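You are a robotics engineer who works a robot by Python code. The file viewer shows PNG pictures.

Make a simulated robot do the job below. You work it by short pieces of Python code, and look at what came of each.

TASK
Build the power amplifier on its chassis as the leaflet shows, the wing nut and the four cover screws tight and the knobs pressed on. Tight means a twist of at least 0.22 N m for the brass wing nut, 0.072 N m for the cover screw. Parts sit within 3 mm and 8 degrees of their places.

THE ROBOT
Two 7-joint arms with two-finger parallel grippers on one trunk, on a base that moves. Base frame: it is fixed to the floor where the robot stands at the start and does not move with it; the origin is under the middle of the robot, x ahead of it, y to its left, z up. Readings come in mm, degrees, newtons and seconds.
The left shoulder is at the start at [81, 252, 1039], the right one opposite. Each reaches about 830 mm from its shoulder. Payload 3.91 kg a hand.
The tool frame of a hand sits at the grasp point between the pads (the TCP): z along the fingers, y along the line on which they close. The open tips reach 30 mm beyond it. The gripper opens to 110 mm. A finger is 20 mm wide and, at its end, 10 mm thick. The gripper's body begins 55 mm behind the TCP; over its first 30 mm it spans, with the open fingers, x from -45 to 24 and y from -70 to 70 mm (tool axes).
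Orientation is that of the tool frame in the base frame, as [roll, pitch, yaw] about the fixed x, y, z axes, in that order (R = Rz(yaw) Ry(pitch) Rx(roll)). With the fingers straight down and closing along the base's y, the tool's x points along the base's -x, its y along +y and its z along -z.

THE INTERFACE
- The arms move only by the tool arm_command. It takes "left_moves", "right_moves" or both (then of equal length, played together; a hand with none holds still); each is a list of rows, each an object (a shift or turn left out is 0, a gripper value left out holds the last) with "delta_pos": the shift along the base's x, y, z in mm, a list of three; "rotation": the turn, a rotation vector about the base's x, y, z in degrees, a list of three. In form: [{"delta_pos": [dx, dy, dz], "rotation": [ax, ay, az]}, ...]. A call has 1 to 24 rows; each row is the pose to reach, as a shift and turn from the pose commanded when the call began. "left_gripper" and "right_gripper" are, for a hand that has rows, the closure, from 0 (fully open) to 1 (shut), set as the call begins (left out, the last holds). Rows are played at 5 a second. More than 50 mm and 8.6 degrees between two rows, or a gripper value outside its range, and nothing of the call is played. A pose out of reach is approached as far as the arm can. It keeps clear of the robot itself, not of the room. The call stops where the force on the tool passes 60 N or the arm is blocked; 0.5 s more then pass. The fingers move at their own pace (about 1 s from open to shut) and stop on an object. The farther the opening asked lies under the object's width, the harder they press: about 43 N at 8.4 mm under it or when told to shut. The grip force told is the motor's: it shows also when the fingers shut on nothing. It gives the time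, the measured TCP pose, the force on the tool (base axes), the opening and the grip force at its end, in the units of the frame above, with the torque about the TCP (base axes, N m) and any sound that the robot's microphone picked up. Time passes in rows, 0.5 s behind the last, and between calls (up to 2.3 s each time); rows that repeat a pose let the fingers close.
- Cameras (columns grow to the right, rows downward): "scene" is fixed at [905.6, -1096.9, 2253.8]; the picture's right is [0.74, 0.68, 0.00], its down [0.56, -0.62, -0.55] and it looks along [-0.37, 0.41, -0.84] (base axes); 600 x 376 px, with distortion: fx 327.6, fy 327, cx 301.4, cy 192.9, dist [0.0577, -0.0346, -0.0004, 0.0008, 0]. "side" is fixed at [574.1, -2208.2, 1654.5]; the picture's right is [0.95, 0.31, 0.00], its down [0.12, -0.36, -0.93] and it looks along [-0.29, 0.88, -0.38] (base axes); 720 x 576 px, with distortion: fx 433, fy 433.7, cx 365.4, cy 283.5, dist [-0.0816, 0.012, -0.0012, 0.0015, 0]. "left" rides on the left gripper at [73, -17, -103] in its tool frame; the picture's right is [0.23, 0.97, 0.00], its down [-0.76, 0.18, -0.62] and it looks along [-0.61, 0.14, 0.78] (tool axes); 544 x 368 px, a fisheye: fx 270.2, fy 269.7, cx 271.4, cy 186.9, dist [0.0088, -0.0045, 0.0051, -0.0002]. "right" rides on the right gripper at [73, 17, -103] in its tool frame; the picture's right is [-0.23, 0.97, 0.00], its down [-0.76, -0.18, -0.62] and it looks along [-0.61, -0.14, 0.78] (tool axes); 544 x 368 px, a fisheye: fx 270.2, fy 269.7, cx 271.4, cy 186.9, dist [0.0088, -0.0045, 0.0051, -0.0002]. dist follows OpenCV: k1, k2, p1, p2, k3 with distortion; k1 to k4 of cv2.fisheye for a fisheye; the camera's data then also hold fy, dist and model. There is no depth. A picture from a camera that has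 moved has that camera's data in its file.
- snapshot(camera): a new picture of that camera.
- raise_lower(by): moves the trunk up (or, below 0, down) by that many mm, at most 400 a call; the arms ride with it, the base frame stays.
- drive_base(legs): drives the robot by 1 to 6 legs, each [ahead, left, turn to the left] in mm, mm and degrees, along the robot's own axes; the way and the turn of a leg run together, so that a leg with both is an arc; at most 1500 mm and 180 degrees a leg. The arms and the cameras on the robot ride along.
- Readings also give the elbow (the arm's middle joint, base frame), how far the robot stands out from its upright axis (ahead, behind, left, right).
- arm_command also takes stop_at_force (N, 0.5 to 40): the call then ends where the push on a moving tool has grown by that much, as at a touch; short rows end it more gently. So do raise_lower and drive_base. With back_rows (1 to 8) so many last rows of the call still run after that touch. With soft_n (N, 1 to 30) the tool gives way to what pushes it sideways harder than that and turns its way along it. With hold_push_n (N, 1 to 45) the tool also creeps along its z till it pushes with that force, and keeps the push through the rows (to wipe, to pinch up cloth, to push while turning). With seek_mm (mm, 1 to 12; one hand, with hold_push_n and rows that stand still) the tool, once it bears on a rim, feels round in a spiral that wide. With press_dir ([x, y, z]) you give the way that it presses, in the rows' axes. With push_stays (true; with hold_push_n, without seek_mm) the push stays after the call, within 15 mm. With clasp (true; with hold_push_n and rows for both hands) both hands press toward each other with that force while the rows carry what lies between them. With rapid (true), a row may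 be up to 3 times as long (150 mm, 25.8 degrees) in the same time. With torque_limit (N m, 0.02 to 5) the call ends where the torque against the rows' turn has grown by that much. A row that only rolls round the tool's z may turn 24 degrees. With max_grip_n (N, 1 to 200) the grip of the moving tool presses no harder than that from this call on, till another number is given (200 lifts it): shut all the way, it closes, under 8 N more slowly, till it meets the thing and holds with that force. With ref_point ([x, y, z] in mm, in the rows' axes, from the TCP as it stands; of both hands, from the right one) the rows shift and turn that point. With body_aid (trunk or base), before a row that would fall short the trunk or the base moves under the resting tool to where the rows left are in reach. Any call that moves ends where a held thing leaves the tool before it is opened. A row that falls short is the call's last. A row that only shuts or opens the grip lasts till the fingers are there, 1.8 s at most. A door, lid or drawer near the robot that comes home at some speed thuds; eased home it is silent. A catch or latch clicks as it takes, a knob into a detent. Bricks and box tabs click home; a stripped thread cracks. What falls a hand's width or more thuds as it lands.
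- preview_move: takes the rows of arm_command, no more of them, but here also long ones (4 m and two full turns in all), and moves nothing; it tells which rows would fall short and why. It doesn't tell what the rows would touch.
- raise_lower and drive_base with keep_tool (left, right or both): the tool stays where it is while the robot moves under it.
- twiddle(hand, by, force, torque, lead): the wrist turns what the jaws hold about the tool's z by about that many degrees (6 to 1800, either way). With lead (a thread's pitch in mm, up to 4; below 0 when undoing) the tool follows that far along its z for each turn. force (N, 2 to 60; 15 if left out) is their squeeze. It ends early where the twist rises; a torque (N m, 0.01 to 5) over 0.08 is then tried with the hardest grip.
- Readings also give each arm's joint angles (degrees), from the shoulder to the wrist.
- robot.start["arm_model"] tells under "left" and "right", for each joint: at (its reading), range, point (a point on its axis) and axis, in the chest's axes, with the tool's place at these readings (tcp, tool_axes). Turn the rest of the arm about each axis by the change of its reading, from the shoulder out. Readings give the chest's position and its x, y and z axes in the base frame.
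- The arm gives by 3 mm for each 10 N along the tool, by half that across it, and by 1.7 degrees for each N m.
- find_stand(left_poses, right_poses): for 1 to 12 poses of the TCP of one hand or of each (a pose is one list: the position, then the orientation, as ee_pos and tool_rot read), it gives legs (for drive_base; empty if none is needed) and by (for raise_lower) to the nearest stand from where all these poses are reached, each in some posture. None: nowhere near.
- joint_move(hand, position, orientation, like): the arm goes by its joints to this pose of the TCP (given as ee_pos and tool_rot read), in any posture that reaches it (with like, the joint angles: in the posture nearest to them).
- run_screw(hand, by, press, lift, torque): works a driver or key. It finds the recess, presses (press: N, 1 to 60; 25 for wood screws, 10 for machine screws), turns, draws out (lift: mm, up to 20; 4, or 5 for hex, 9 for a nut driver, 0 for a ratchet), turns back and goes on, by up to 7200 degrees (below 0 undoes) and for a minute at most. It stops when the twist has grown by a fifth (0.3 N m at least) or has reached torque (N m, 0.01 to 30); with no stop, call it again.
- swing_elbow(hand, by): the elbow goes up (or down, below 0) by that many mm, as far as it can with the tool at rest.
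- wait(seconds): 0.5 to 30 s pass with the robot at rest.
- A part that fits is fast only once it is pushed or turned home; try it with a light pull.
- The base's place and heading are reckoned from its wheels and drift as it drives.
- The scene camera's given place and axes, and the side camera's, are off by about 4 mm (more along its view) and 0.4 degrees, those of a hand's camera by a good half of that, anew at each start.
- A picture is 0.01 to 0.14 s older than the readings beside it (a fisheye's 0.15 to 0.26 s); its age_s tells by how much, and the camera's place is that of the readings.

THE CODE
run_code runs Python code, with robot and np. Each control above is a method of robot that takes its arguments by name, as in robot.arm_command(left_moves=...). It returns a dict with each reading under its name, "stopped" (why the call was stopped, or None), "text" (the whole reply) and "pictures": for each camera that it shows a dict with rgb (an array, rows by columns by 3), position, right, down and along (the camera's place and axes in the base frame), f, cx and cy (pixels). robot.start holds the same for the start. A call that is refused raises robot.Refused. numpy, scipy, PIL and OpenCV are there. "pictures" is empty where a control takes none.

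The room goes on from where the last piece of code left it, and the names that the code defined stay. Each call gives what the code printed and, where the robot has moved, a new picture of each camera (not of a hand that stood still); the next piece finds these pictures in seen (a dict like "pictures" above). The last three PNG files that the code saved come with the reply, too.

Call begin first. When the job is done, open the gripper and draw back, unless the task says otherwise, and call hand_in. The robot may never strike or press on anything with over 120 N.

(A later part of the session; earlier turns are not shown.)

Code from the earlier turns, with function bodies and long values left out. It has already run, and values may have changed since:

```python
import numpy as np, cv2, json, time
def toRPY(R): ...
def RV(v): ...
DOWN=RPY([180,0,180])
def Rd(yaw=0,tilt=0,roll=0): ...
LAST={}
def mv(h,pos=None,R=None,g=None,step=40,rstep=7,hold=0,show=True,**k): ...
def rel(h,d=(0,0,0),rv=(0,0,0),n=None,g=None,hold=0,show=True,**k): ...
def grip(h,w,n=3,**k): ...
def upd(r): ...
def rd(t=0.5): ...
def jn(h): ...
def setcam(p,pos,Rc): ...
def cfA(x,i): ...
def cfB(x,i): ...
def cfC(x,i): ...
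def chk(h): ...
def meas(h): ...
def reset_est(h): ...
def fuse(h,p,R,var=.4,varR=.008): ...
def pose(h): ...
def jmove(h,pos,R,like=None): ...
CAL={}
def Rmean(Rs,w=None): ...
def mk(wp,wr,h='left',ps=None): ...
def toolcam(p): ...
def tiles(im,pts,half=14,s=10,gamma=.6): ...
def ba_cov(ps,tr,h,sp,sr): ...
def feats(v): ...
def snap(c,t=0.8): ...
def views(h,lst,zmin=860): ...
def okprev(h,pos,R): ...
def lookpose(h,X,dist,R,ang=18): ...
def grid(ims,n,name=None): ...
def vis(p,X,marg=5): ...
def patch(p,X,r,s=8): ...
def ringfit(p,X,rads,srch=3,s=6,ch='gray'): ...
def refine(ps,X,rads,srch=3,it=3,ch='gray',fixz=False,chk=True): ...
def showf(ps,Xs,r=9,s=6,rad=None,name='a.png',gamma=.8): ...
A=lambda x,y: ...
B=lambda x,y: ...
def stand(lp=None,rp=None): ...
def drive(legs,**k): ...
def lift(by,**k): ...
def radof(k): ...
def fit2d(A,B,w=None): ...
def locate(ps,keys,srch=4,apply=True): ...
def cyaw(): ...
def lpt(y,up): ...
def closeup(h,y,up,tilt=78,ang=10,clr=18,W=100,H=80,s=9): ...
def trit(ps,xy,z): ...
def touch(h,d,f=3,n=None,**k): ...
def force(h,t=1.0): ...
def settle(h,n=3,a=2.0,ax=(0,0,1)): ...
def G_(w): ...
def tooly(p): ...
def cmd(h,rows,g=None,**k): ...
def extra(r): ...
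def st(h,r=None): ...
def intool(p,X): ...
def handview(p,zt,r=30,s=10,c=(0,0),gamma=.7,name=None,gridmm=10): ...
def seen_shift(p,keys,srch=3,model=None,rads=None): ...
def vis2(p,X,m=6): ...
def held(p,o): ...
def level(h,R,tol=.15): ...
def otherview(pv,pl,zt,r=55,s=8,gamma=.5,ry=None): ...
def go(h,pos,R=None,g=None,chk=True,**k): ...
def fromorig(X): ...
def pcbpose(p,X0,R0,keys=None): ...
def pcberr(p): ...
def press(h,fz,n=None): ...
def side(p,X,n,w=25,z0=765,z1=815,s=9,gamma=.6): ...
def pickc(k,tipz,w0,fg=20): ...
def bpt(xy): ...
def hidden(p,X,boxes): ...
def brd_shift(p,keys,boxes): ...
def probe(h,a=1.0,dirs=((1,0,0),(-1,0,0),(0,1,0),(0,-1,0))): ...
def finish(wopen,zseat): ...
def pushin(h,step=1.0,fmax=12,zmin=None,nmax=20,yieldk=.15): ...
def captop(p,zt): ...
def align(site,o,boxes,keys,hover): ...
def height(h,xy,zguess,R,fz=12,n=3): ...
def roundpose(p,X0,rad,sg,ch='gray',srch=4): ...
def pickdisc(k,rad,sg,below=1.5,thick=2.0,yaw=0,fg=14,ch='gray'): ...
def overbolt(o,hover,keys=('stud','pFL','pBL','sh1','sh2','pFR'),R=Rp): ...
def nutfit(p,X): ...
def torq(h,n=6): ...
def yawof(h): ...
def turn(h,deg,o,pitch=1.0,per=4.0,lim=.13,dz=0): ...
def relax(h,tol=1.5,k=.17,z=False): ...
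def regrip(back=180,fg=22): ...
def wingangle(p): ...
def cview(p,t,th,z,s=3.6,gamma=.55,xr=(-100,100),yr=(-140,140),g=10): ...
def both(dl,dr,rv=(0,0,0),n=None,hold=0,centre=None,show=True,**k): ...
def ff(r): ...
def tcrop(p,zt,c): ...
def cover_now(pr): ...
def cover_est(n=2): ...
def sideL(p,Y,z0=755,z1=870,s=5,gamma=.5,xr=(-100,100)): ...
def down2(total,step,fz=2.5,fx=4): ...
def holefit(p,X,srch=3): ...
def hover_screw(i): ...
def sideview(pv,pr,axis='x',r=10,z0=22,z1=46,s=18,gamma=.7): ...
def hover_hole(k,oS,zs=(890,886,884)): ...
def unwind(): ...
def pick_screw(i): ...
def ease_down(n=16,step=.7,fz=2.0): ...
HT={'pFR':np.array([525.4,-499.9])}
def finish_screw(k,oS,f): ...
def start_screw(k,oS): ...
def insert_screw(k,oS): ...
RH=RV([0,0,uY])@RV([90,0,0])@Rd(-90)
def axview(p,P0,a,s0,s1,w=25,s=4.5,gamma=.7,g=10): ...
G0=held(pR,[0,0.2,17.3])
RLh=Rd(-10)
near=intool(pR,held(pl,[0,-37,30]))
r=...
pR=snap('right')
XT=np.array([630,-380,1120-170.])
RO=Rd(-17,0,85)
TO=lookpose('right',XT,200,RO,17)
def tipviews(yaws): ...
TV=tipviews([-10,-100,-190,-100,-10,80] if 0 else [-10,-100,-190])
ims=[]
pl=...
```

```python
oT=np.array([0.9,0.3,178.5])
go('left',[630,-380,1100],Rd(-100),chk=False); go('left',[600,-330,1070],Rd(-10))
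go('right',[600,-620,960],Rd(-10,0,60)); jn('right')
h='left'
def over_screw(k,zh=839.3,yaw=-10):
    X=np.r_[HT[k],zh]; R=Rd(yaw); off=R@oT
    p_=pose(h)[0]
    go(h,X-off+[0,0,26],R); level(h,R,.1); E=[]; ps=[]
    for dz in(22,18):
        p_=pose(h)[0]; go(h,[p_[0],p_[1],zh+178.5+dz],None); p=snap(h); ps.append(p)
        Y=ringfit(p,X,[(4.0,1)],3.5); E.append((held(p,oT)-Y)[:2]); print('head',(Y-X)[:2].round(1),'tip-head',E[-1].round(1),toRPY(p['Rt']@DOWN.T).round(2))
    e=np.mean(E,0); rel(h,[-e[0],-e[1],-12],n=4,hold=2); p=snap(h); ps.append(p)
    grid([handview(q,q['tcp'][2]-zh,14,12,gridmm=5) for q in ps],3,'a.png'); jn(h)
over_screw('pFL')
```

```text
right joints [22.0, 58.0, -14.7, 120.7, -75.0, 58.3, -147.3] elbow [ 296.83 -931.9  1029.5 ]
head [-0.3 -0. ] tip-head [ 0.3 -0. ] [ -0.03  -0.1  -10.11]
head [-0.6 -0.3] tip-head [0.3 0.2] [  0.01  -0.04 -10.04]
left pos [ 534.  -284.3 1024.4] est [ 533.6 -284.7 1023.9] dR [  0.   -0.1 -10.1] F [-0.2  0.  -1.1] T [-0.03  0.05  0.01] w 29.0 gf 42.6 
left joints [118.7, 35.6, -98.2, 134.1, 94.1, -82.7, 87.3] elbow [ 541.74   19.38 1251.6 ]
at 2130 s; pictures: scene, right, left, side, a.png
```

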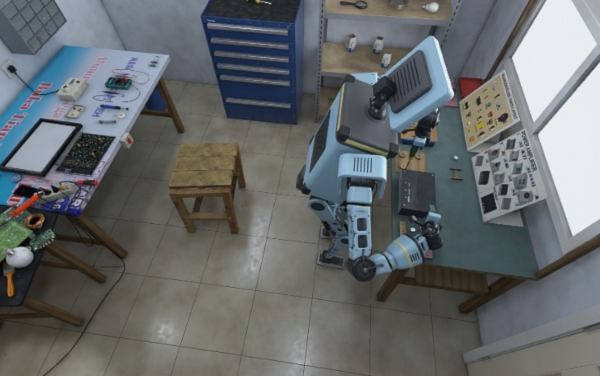

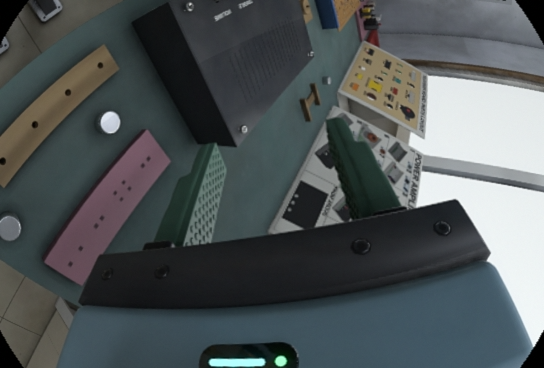

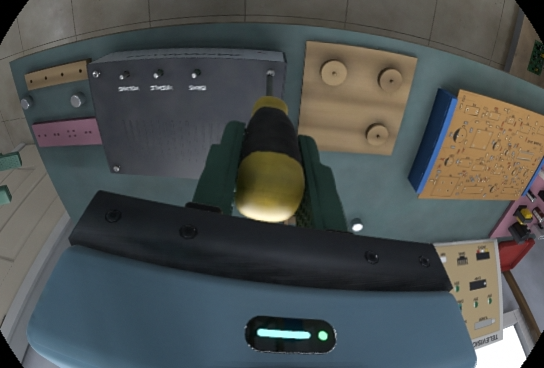

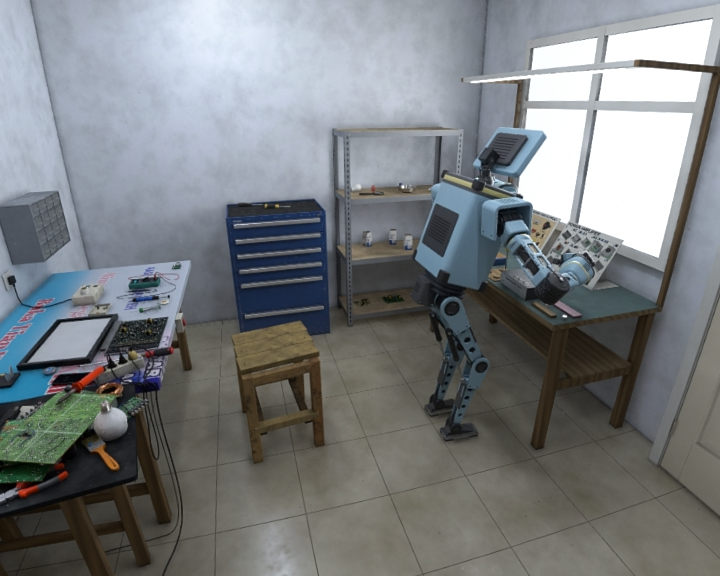

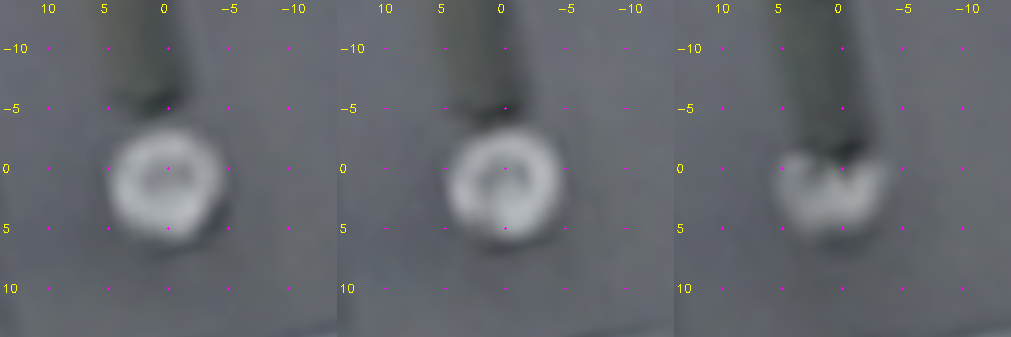

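```python
r=upd(robot.run_screw(hand='left',by=2400,press=10,lift=4,torque=0.11)); print(r['text']); rd(.5); reset_est(h); st(h); jn(h)
p=snap(h); print(held(p,oT)); handview(p,178.5,14,14,gridmm=5,name='a.png')
```

```text
clock: 2184.4
left_ee_pos: [601.0, 56.0, 1020.2]
left_tool_rot: [-179.8, 0.4, -4.7]
left_contact_force: [-0.3, 1.0, -0.9]
left_ft_torque: [0.03, 0.02, -0.04]
left_width: 29.0
left_gripper_force: 43.4
left_joint angles: [104.3, 35.6, -84.5, 133.9, 89.8, -95.0, -120.3]
left_elbow: [444.3, 315.2, 1189.0]
right_ee_pos: [840.3, -188.5, 959.1]
right_tool_rot: [119.7, 0.0, -156.4]
right_contact_force: [-0.3, 0.2, 0.1]
right_ft_torque: [0.02, -0.03, 0.05]
right_width: 60.1
right_gripper_force: 0.1
right_joint angles: [22.4, 58.3, -14.3, 121.1, -74.8, 58.3, -146.8]
right_elbow: [766.1, -614.2, 1024.9]
trunk travel left (down, up): [-463.0, 52.0]
robot x, y, heading: [401.8, -215.6, 33.9]
stands out: [416.0, 280.0, 486.0, 612.0]
chest position: [423.0, -202.6, 1211.9]
chest axes: [[0.7881, 0.5246, -0.3219], [-0.5541, 0.8325, 0.0001], [0.268, 0.1783, 0.9468]]
turned: 698.0
left pos [ 532.4 -284.  1019.8] est [ 532.4 -284.  1019.8] dR [ -0.2  -0.4 142. ] F [-0.  0. -1.] T [0.   0.02 0.01] w 29.0 gf 42.5 
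left joints [104.3, 35.7, -84.5, 133.9, 89.7, -95.0, -120.2] elbow [ 544.43   18.57 1189.  ]
[ 532.07 -283.84  840.91]
at 2186 s; pictures: scene, left, side, a.png
```

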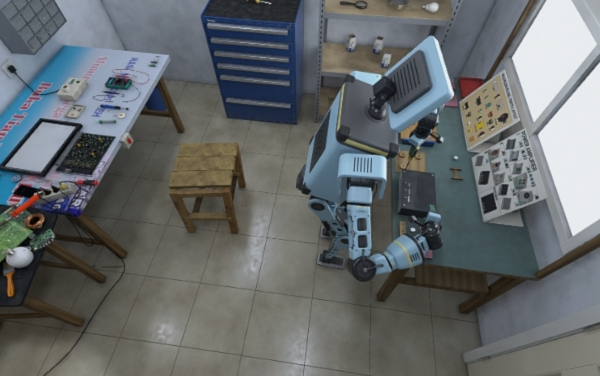

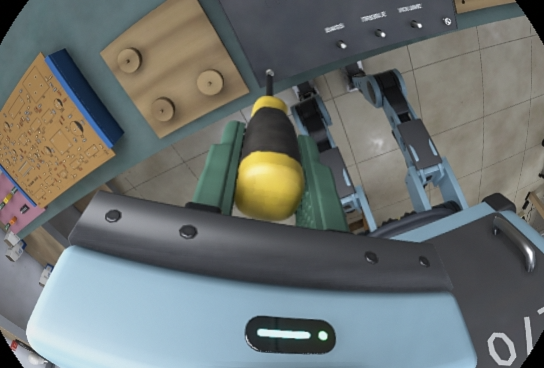

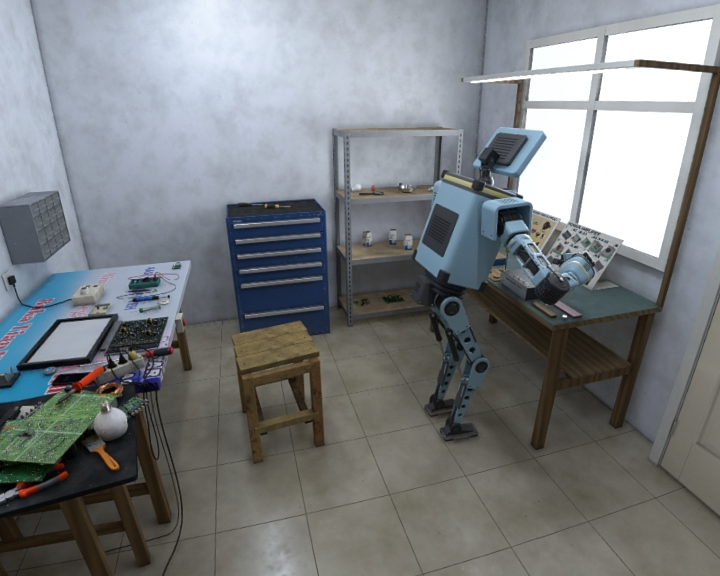

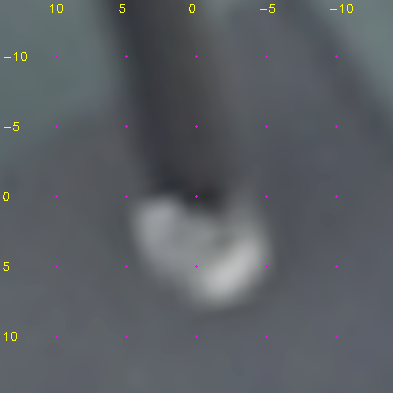

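```python
def rs(by=2400,torque=0.11,press=10):
    r=upd(robot.run_screw(hand='left',by=by,press=press,lift=4,torque=torque)); extra(r); print('stopped:',r['stopped']); rd(.5); reset_est(h); st(h); 
    p=snap(h); print('tip',held(p,oT),'j7',LAST['left_joint angles'][6],'elbow z',LAST['left_elbow'][2]); return r,p
def recentre(k,ztip):
    rel(h,[0,0,3],n=2,hold=1,show=False); y=yawof(h); R=Rd(y); go(h,np.r_[HT[k]+[-.4,-.1],ztip]-R@oT,R); level(h,R,.1)
recentre('pFL',843.5)
r,p=rs()
handview(p,178.5,14,14,gridmm=5,name='a.png')
```

```text
>> turned: 5.0
  >> stopped: the twist has grown
stopped: the twist has grown
left pos [ 531.6 -284.6 1012.9] est [ 531.6 -284.6 1012.9] dR [  -0.4   -0.2 -161.1] F [ 0.2 -0.3 -0.4] T [ 0.01  0.01 -0.03] w 29.0 gf 42.8 
tip [ 532.22 -283.59  835.22] j7 -63.3 elbow z 1177.1
at 2213 s; pictures: scene, left, side, a.png
```

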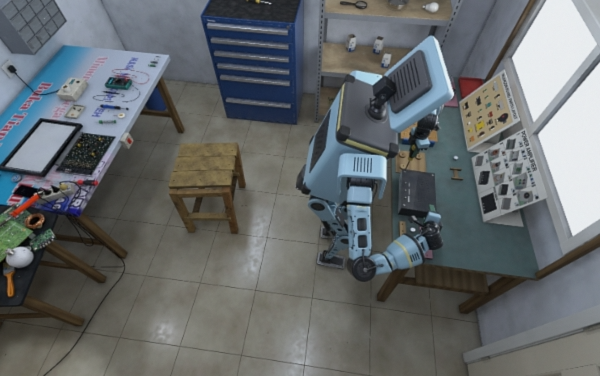

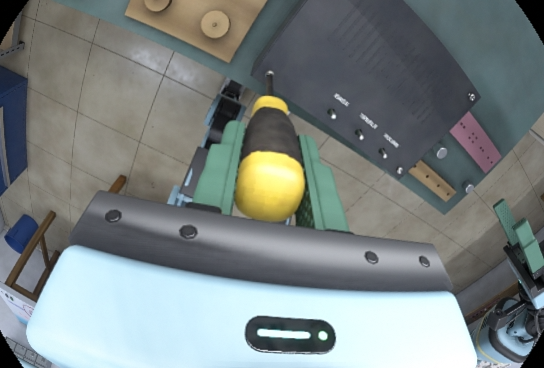

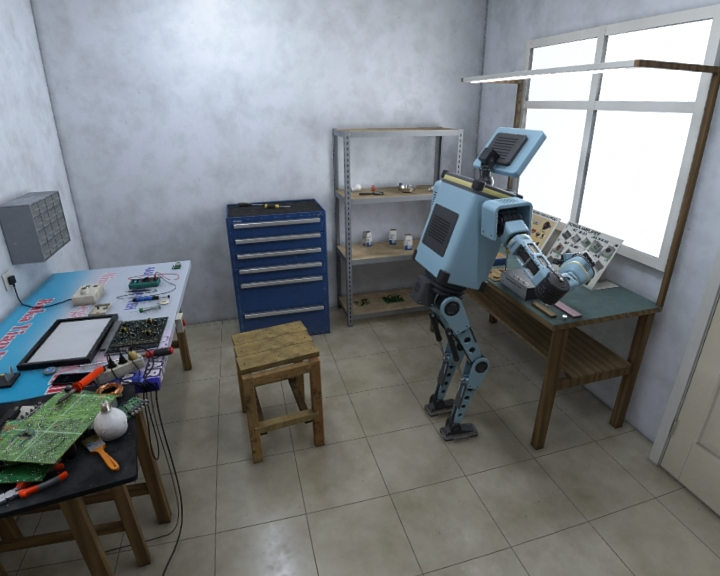

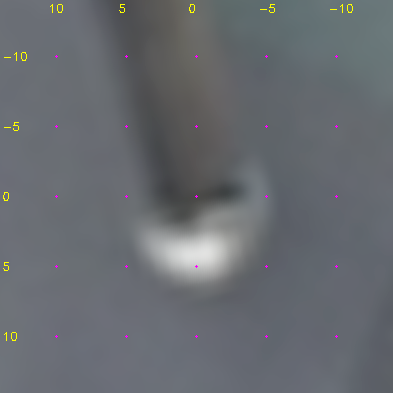

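```python
def tz(n=4):
    T,f=torq(h,n); R=meas(h)[1]; return T@R[:,2],f
r=rel(h,[0,0,-2.8],n=3,hold=3); print(tz())
def slow(deg,per=2.0,lim=None,pitch=.7):
    R=pose(h)[1]; k={} if lim is None else dict(torque_limit=lim)
    r=rel(h,[0,0,deg/360*pitch],R[:,2]*-deg,n=int(np.ceil(abs(deg)/per)),ref_point=R@oT,show=False,**k)
    return r
for i in range(6):
    r=slow(-4); t0=r[h+'_ft_torque'][2]; t,f=tz(3); print('yaw %.1f Tz end %.2f rest %.3f'%(yawof(h),t0,t),f.round(1),'z %.1f'%LAST[h+'_ee_pos'][2])
    if abs(t)>.09: break
```

```text
left pos [ 531.5 -285.  1012.9] est [ 532.1 -284.6 1010.9] dR [  -0.4   -0.2 -161.1] F [-0.3  0.3  7.6] T [0.07 0.04 0.04] w 29.0 gf 43.3 
(np.float64(-0.014989975327329893), array([-0.14,  0.52,  7.83]))
yaw -165.2 Tz end 0.05 rest 0.004 [-0.5  0.7  7.6] z 1014.0
yaw -169.0 Tz end 0.09 rest -0.037 [-0.2  0.2  7.6] z 1014.4
yaw -172.8 Tz end 0.16 rest -0.070 [-0.6  0.3  7.8] z 1014.3
yaw -177.0 Tz end 0.15 rest -0.050 [-0.4  0.3  7.8] z 1014.3
yaw 179.1 Tz end 0.17 rest -0.040 [-0.2  0.5  7.8] z 1014.0
yaw 175.3 Tz end 0.14 rest -0.060 [-0.2  0.2  7.6] z 1014.0
at 2230 s; pictures: scene, left, side
```

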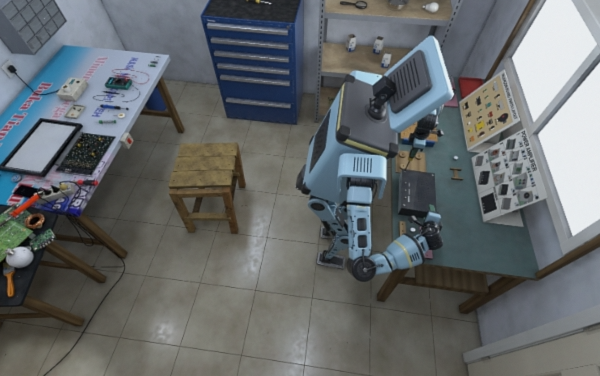

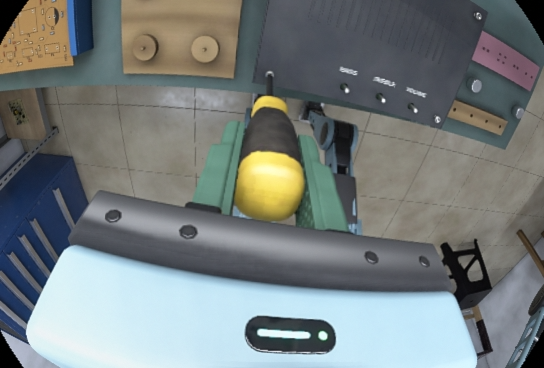

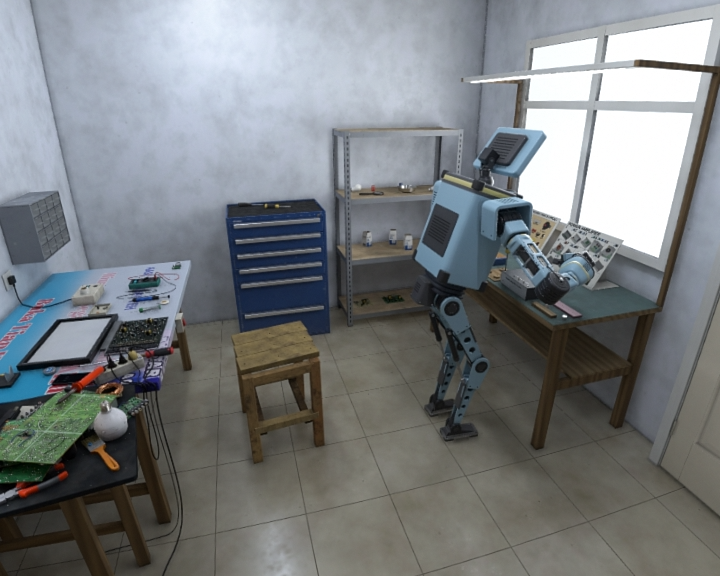

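```python
pa=p
r=slow(2); r=rel(h,[0,0,12],n=6,hold=1); r=rel(h,[0,0,30],n=3,hold=1,show=False); pb=snap(h)
p_=pose(h)[0]; go(h,[p_[0],p_[1],1070],Rd(-90),chk=False); go(h,[620,-230,1070],Rd(-10)); pc=snap(h)
grid([handview(q,-18,25,8,gridmm=10) for q in(TV[0][0],pa,pc)],3,'b.png')
VR=views('right',[(np.r_[HT['pFL'],836],200,15,0,62),(np.r_[HT['pFR'],836],180,15,0,62)],zmin=800) if 0 else []
for X in(np.r_[HT['pFL'],836],np.r_[HT['pFR'],836]):
    R=Rd(10,0,60); T=lookpose('right',X,210,R,17); print(T,[ (T+R@[x,y,z]).round(0) for x,y,z in((0,-35,30),(-45,-70,-55),(24,-70,-55))],okprev('right',T,R))
```

```text
left pos [ 532.2 -285.  1022.8] est [ 532.2 -284.5 1022.9] dR [ -0.1   0.  176.9] F [-0.9  0.2 -0.5] T [-0.01 -0.02  0.03] w 29.0 gf 42.6 
[ 560.83 -374.    870.19] [array([ 559., -366.,  825.]), array([ 619., -448.,  837.]), array([ 552., -460.,  837.])] (True, 'every row is in reach')
[ 553.01 -589.69  870.19] [array([ 552., -581.,  825.]), array([ 612., -663.,  837.]), array([ 544., -675.,  837.])] (True, 'every row is in reach')
at 2242 s; pictures: scene, left, side, b.png
```

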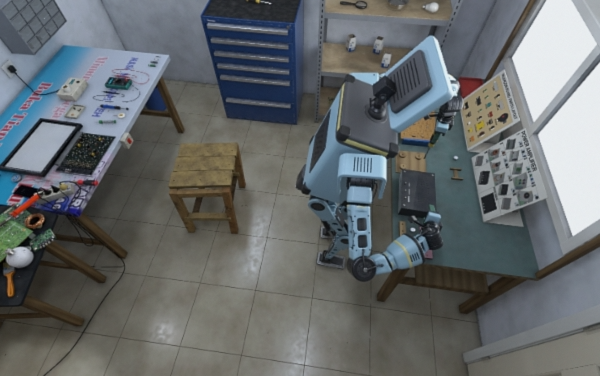

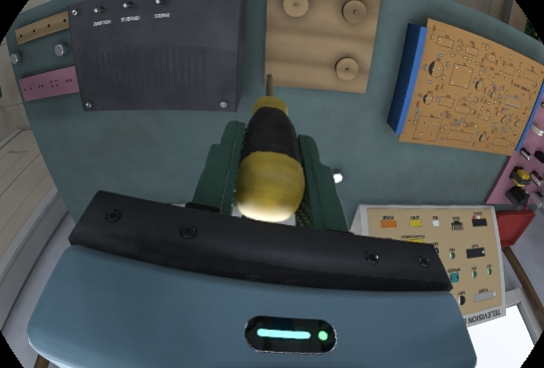

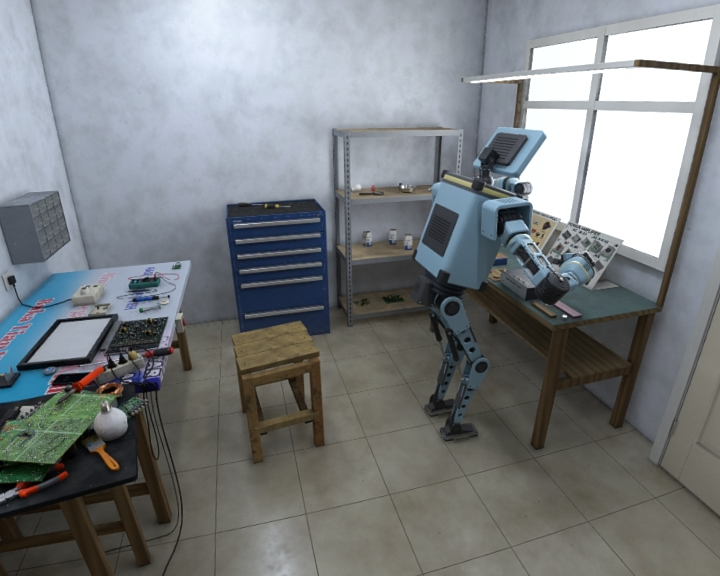

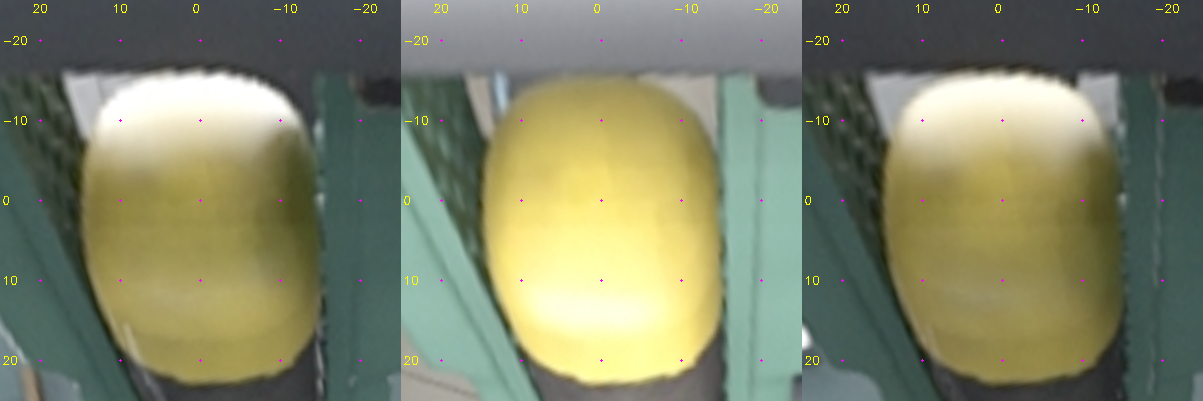

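```python
go('right',[600,-680,980],Rd(-10,0,60))
go(h,[660,-480,1060],Rd(-10))
over_screw('pBR')
r,p=rs(torque=0.12)
```

```text
head [-1.  -0.2] tip-head [ 0.3 -0.6] [ -0.01   0.14 -10.15]
head [-0.2  0.2] tip-head [ 0.2 -0.8] [  0.03   0.07 -10.19]
left pos [ 669.2 -506.7 1023.4] est [ 669.6 -505.6 1023.9] dR [ -0.    0.1 -10.2] F [-0.3 -0.3 -0.7] T [0.02 0.01 0.01] w 29.0 gf 43.3 
left joints [110.1, -5.3, -89.9, 75.2, 91.3, -90.4, 70.0] elbow [ 587.65 -207.45 1212.2 ]
  >> turned: 806.0
stopped: None
left pos [ 670.1 -504.4 1020. ] est [ 670.1 -504.4 1020. ] dR [  0.1  -0.5 146.6] F [-0.1  0.  -1.3] T [ 0.02 -0.04  0.  ] w 28.8 gf 42.8 
tip [ 668.84 -504.49  841.38] j7 -133.7 elbow z 1176.3
at 2316 s; pictures: scene, right, left, side, a.png
```

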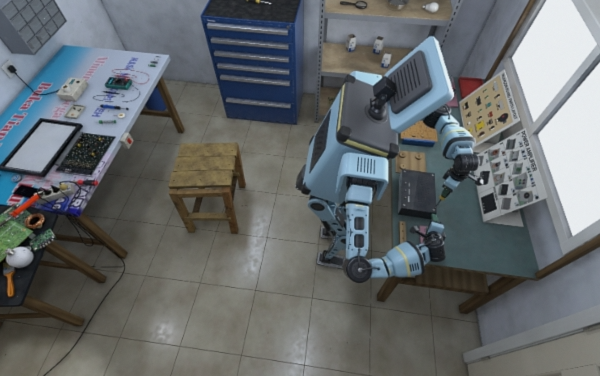

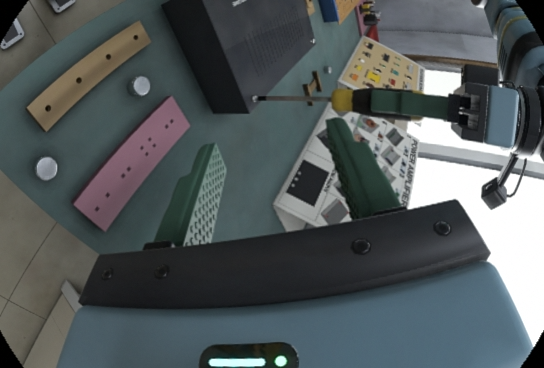

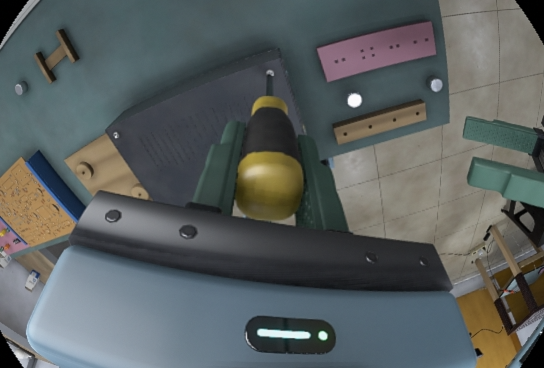

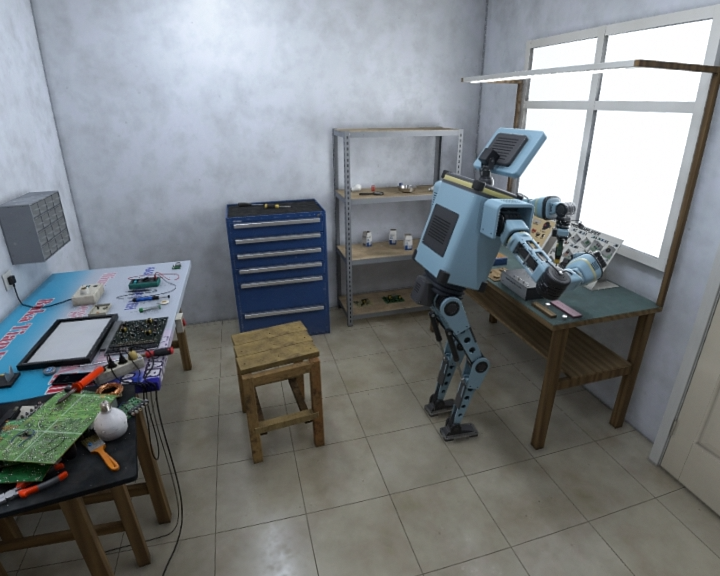

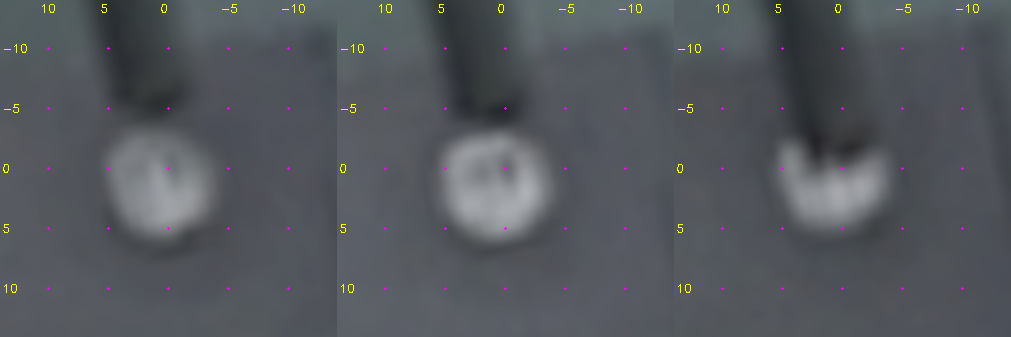

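```python
recentre('pBR',843.5)
r,p=rs(torque=0.12)
```

```text
>> turned: 5.0
  >> stopped: the twist has grown
stopped: the twist has grown
left pos [ 670.2 -505.2 1014.7] est [ 670.2 -505.2 1014.7] dR [ 0.1 -0.1  9.8] F [ 0.2  0.3 -0.1] T [-0.01  0.04  0.02] w 28.8 gf 43.1 
tip [ 669.74 -504.88  835.8 ] j7 89.3 elbow z 1162.2
at 2338 s; pictures: scene, left, side
```

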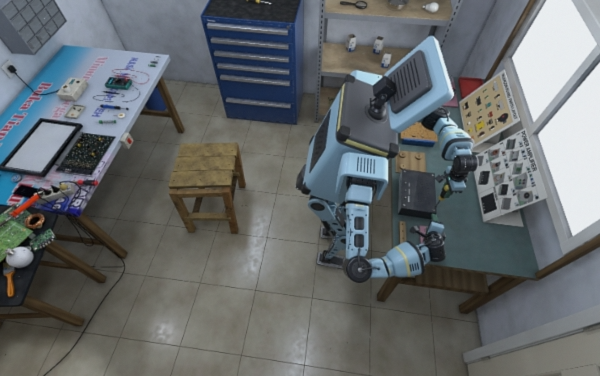

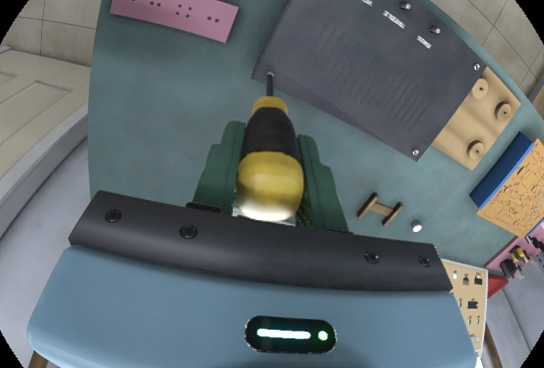

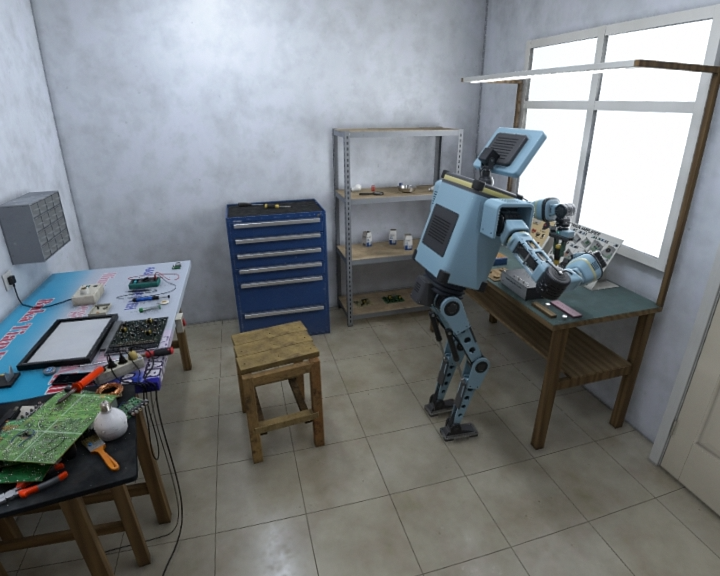

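```python
r=rel(h,[0,0,12],n=6,hold=1,show=False); r=rel(h,[0,0,35],n=3,hold=1,show=False); go(h,[640,-300,1070],Rd(-10))
def Rcd(yaw,pitch):
    z=np.array([0,np.cos(np.radians(pitch)),-np.sin(np.radians(pitch))]); x=np.array([0,z[2],-z[1]]); return RV([0,0,yaw])@np.c_[x,np.cross(z,x),z]
R3=Rcd(-20,15); P3=[620,-640,1000]
for ang in(-270,-180,-90,0):
    pass
Rs=[R3@RV([0,0,a]) for a in(270,180,90,0)]
print(np.round(Rs[0],2)); print(np.round(pose('right')[1],2))
```

```text
[[ 0.94 -0.09  0.33]
 [-0.34 -0.24  0.91]
 [ 0.   -0.97 -0.26]]
[[-0.98  0.09  0.15]
 [ 0.17  0.49  0.85]
 [-0.    0.87 -0.5 ]]
at 2343 s; pictures: scene, left, side
```

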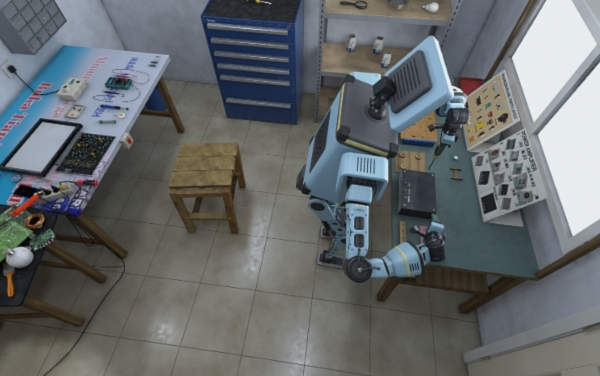

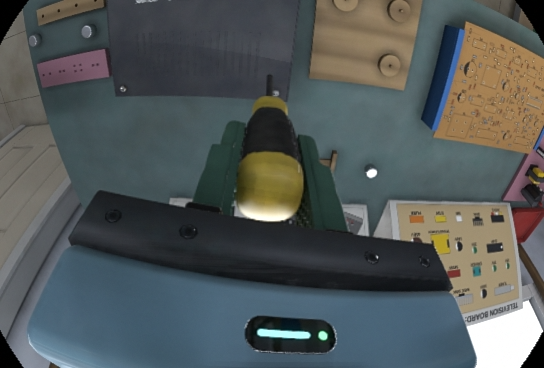

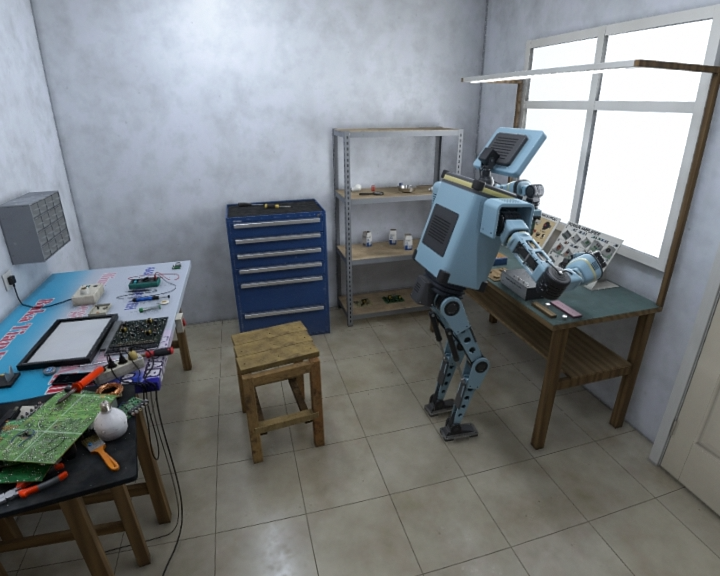

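```python
Rs=[R3@RV([0,0,a]) for a in(-270,-180,-90,0)]
for R in Rs: go('right',P3,R,g=G_(40))
jn('right')
def profile(k,dist=85,yaw=-20,zc=838,pitch=18):
    R=Rcd(yaw,pitch); d=RV([0,0,yaw])@np.array([0,1.,0]); C=np.r_[HT[k],zc]-d*dist; T=C-R@CAL['right'][0]
    go('right',T+[0,0,40]-d*20,R); r=mv('right',T,R,step=6,stop_at_force=3,show=False)
    if r['stopped']: raise RuntimeError('touch')
    p=snap('right'); im=side(p,np.r_[HT[k],836],d,w=12,z0=826,z1=846,s=22,gamma=.7); go('right',T+[0,0,40]-d*20,R); return p,im
pp1,i1=profile('pBR'); pp2,i2=profile('pFR',yaw=-10)
grid([i1,i2],2,'a.png'); grid([pp1['rgb'],pp2['rgb']],2,'b.png')
```

```text
right joints [47.4, 80.8, -53.7, 120.5, -21.1, 29.0, 82.5] elbow [ 313.9  -978.86 1147.2 ]
at 2368 s; pictures: scene, right, side, a.png, b.png
```

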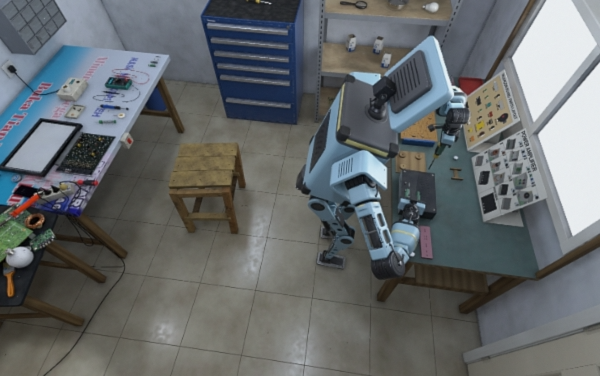

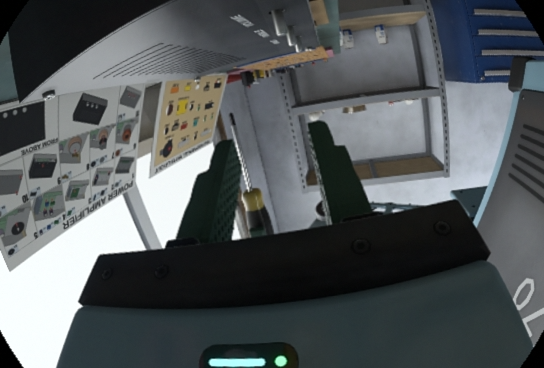

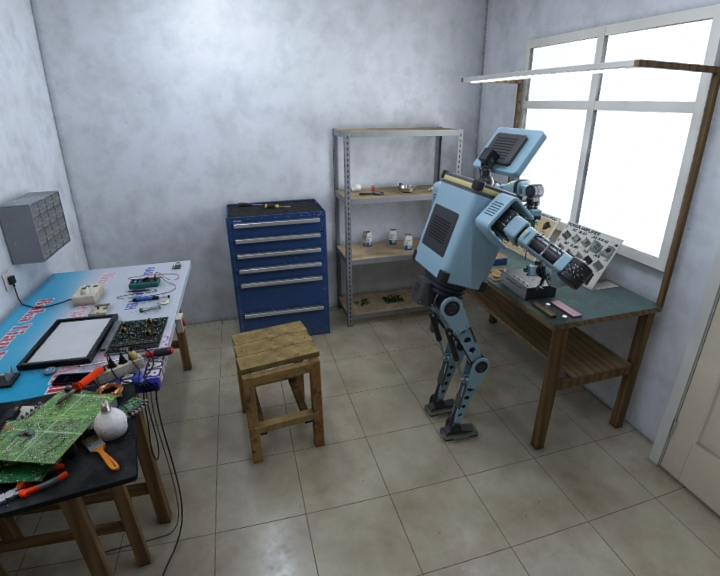

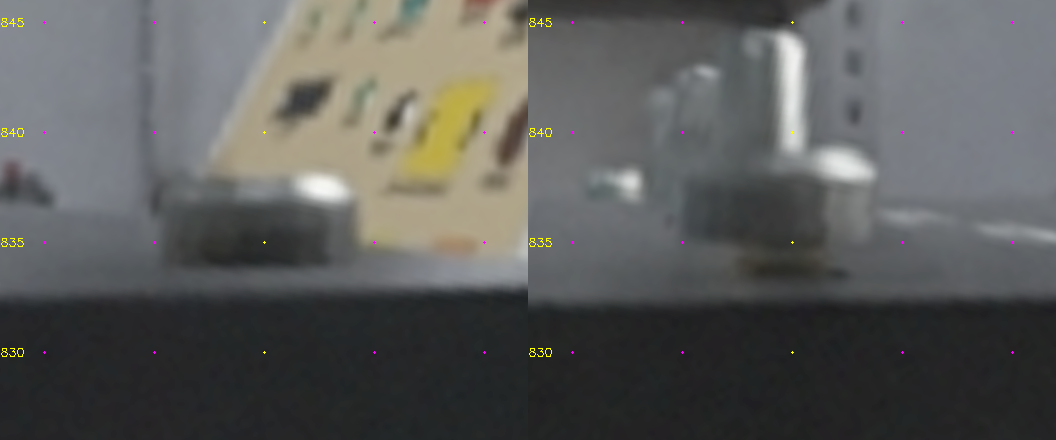

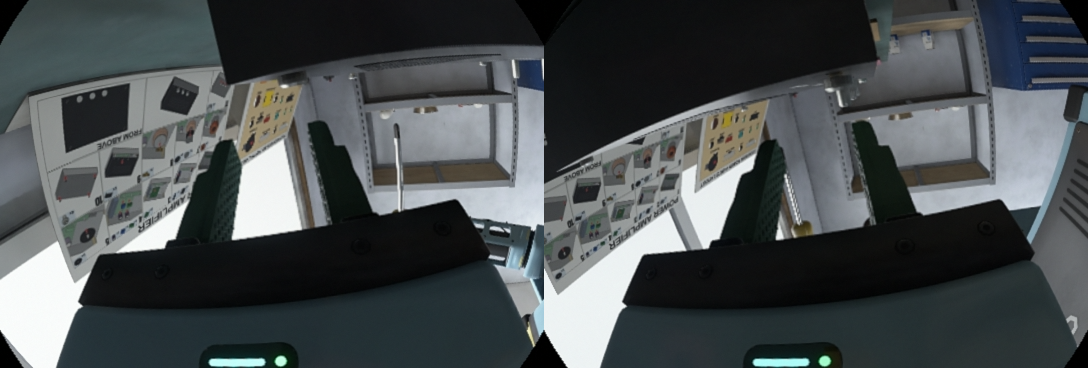

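```python
go('right',[620,-690,980],R3)
def check_twist(n=3,step=3):
    r=rel(h,[0,0,-3.2],n=3,hold=3,show=False); out=[]
    for i in range(n):
        r=slow(-step,per=1.5); t0=r[h+'_ft_torque'][2]; t1=rd(.5)[h+'_ft_torque'][2]; out.append((t0,t1)); print('yaw %.1f twist %.2f then %.2f'%(yawof(h),t0,t1),LAST[h+'_mean force'].round(1))
        if t0>.125: break
    slow(1.0); return out
def leave():
    r=rel(h,[0,0,12],n=6,hold=1,show=False); r=rel(h,[0,0,35],n=3,hold=1,show=False)
    j=LAST['left_joint angles'][6]; y=yawof(h); p_=pose(h)[0]
    if j<-20: go(h,p_,Rd(y+90),chk=False)
    go(h,p_,Rd(-10))
go(h,[560,-480,1065],Rd(-10))
over_screw('pFR',839.5)
r,p=rs(torque=0.12)
```

```text
head [-0.1 -0.2] tip-head [-0.1  0.7] [-0.01  0.02 -9.8 ]
head [ 0.1 -0.5] tip-head [-0.4  0.7] [ 0.01  0.06 -9.77]
left pos [ 527.8 -500.5 1023.8] est [ 526.4 -500.8 1024. ] dR [ 0.   0.  -9.8] F [-0.3 -0.1 -0.8] T [0.01 0.   0.  ] w 28.7 gf 42.9 
left joints [106.3, -3.6, -86.4, 104.0, 88.6, -94.2, 97.4] elbow [ 587.66 -198.36 1192.5 ]
  >> turned: 503.0
stopped: None
left pos [ 524.4 -499.7 1019.9] est [ 524.4 -499.7 1019.9] dR [  0.   -0.2 120.5] F [ 0.7  0.2 -0.1] T [-0.01  0.01  0.03] w 28.7 gf 43.0 
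tip [ 524.44 -499.9   841.87] j7 -132.3 elbow z 1153.2
at 2436 s; pictures: scene, right, left, side, a.png
```

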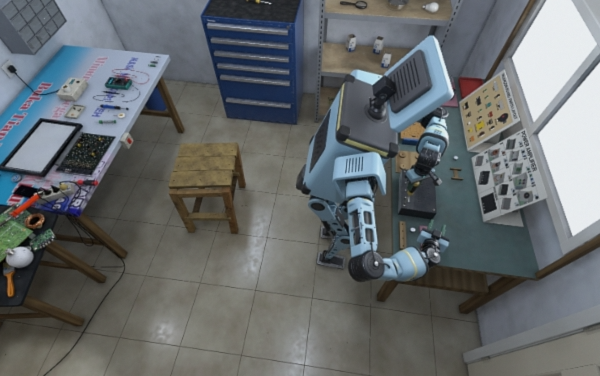

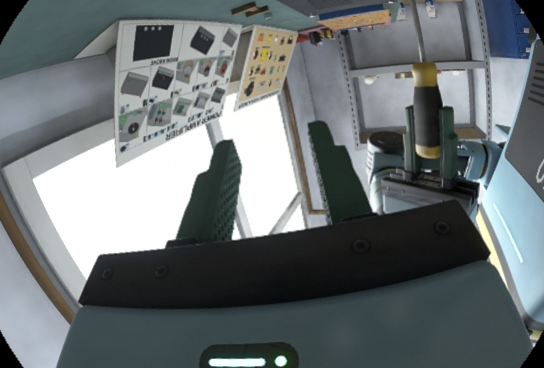

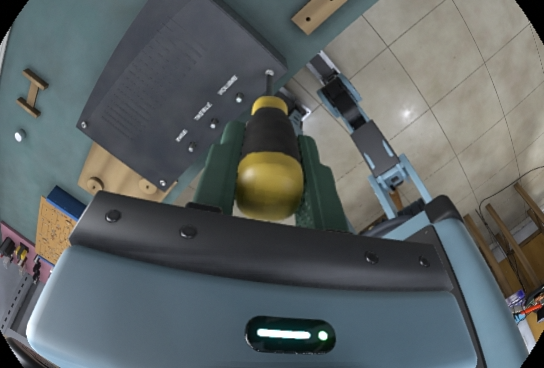

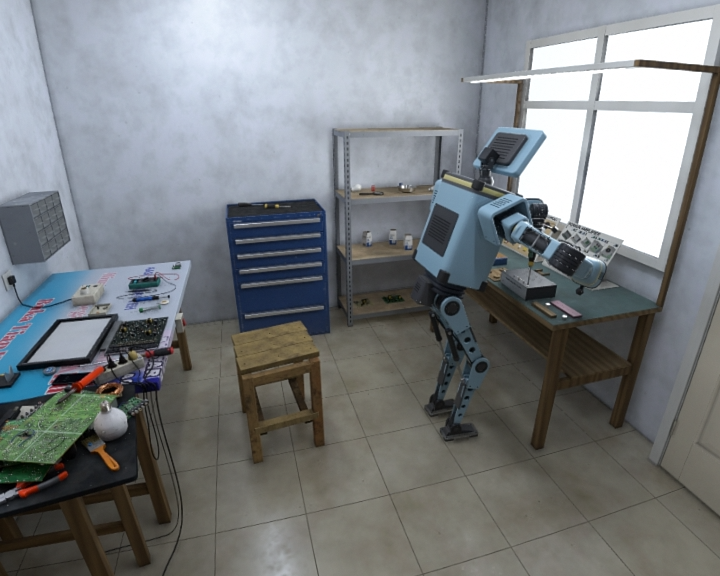

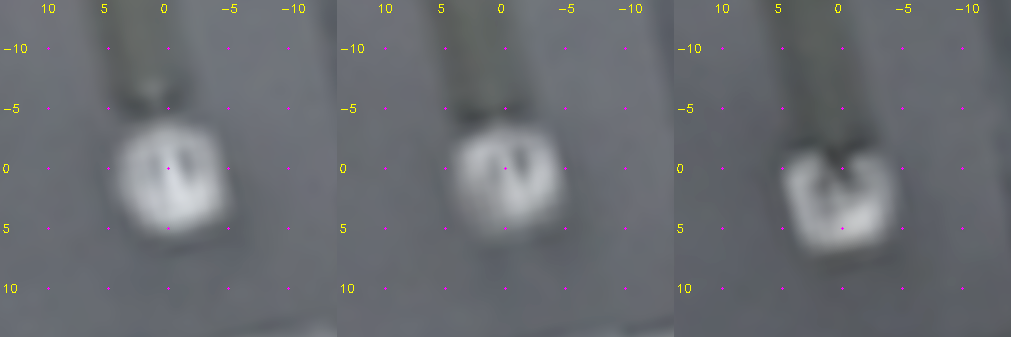

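```python
recentre('pFR',844)
r,p=rs(torque=0.12)
if r['stopped'] and 'twist' in r['stopped'] and held(p,oT)[2]<837: check_twist()
```

```text
>> turned: 27.0
  >> stopped: the twist has grown
stopped: the twist has grown
left pos [ 523.  -500.4 1014.4] est [ 523.  -500.4 1014.4] dR [  0.    0.1 176.7] F [-0.1 -0.4 -0.3] T [-0.02 -0.03  0.01] w 28.7 gf 43.2 
tip [ 524.46 -500.4   835.91] j7 -75.3 elbow z 1175.5
yaw 174.0 twist 0.16 then 0.08 [ 0.3 -0.1  7.1]
at 2465 s; pictures: scene, left, side
```

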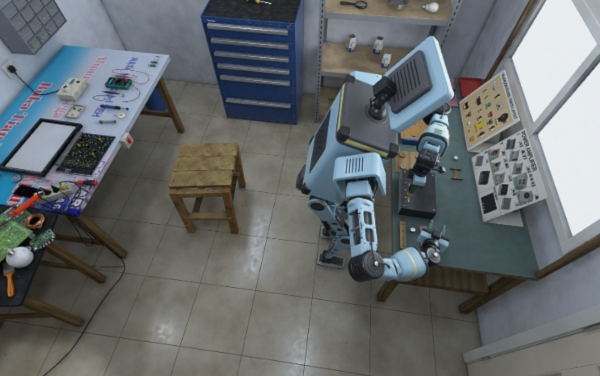

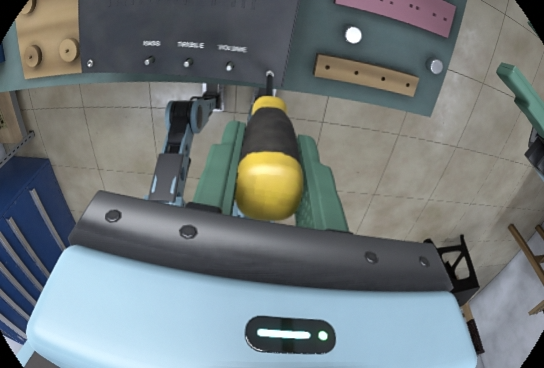

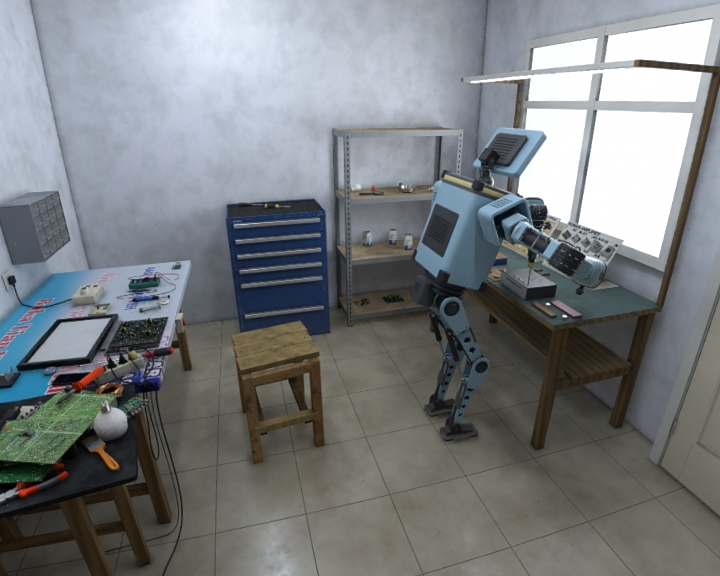

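```python
leave()
go(h,[660,-300,1065],Rd(-10))
over_screw('pBL',839.5)
for i in range(3):
    r,p=rs(torque=0.12)
    if r['stopped']: break
    recentre('pBL',844)
if r['stopped'] and 'twist' in r['stopped'] and held(p,oT)[2]<837: check_twist()
```

```text
head [ 0.4 -0.6] tip-head [-0.   1.2] [-0.09 -0.07 -9.71]
head [-0.2 -0.1] tip-head [0.4 0.5] [-0.04 -0.07 -9.66]
left pos [ 678.6 -289.9 1022.9] est [ 677.7 -290.1 1023.9] dR [ 0.   0.  -9.7] F [-0.1 -0.2 -0.6] T [0.   0.02 0.  ] w 28.7 gf 42.5 
left joints [103.4, 30.2, -81.4, 104.2, 86.6, -96.7, 63.4] elbow [ 562.04   -8.14 1180.3 ]
  >> turned: 566.0
stopped: None
left pos [ 676.1 -290.4 1019.2] est [ 676.1 -290.4 1019.2] dR [ -0.3  -0.1 162.4] F [-0.3 -0.1 -0.8] T [0.   0.   0.01] w 28.7 gf 42.9 
tip [ 676.3  -289.73  841.14] j7 -124.4 elbow z 1167.8
  >> turned: 4.0
  >> stopped: the twist has grown
stopped: the twist has grown
left pos [ 676.4 -290.4 1014.8] est [ 676.4 -290.4 1014.8] dR [  0.2  -0.1 -86.4] F [-0.6  0.1 -0.5] T [-0.    0.05  0.  ] w 28.7 gf 42.6 
tip [ 677.69 -289.92  836.29] j7 -13.5 elbow z 1152.8
yaw -89.2 twist 0.15 then 0.16 [-1.7  0.2  6.5]
at 2573 s; pictures: scene, left, side, a.png
```

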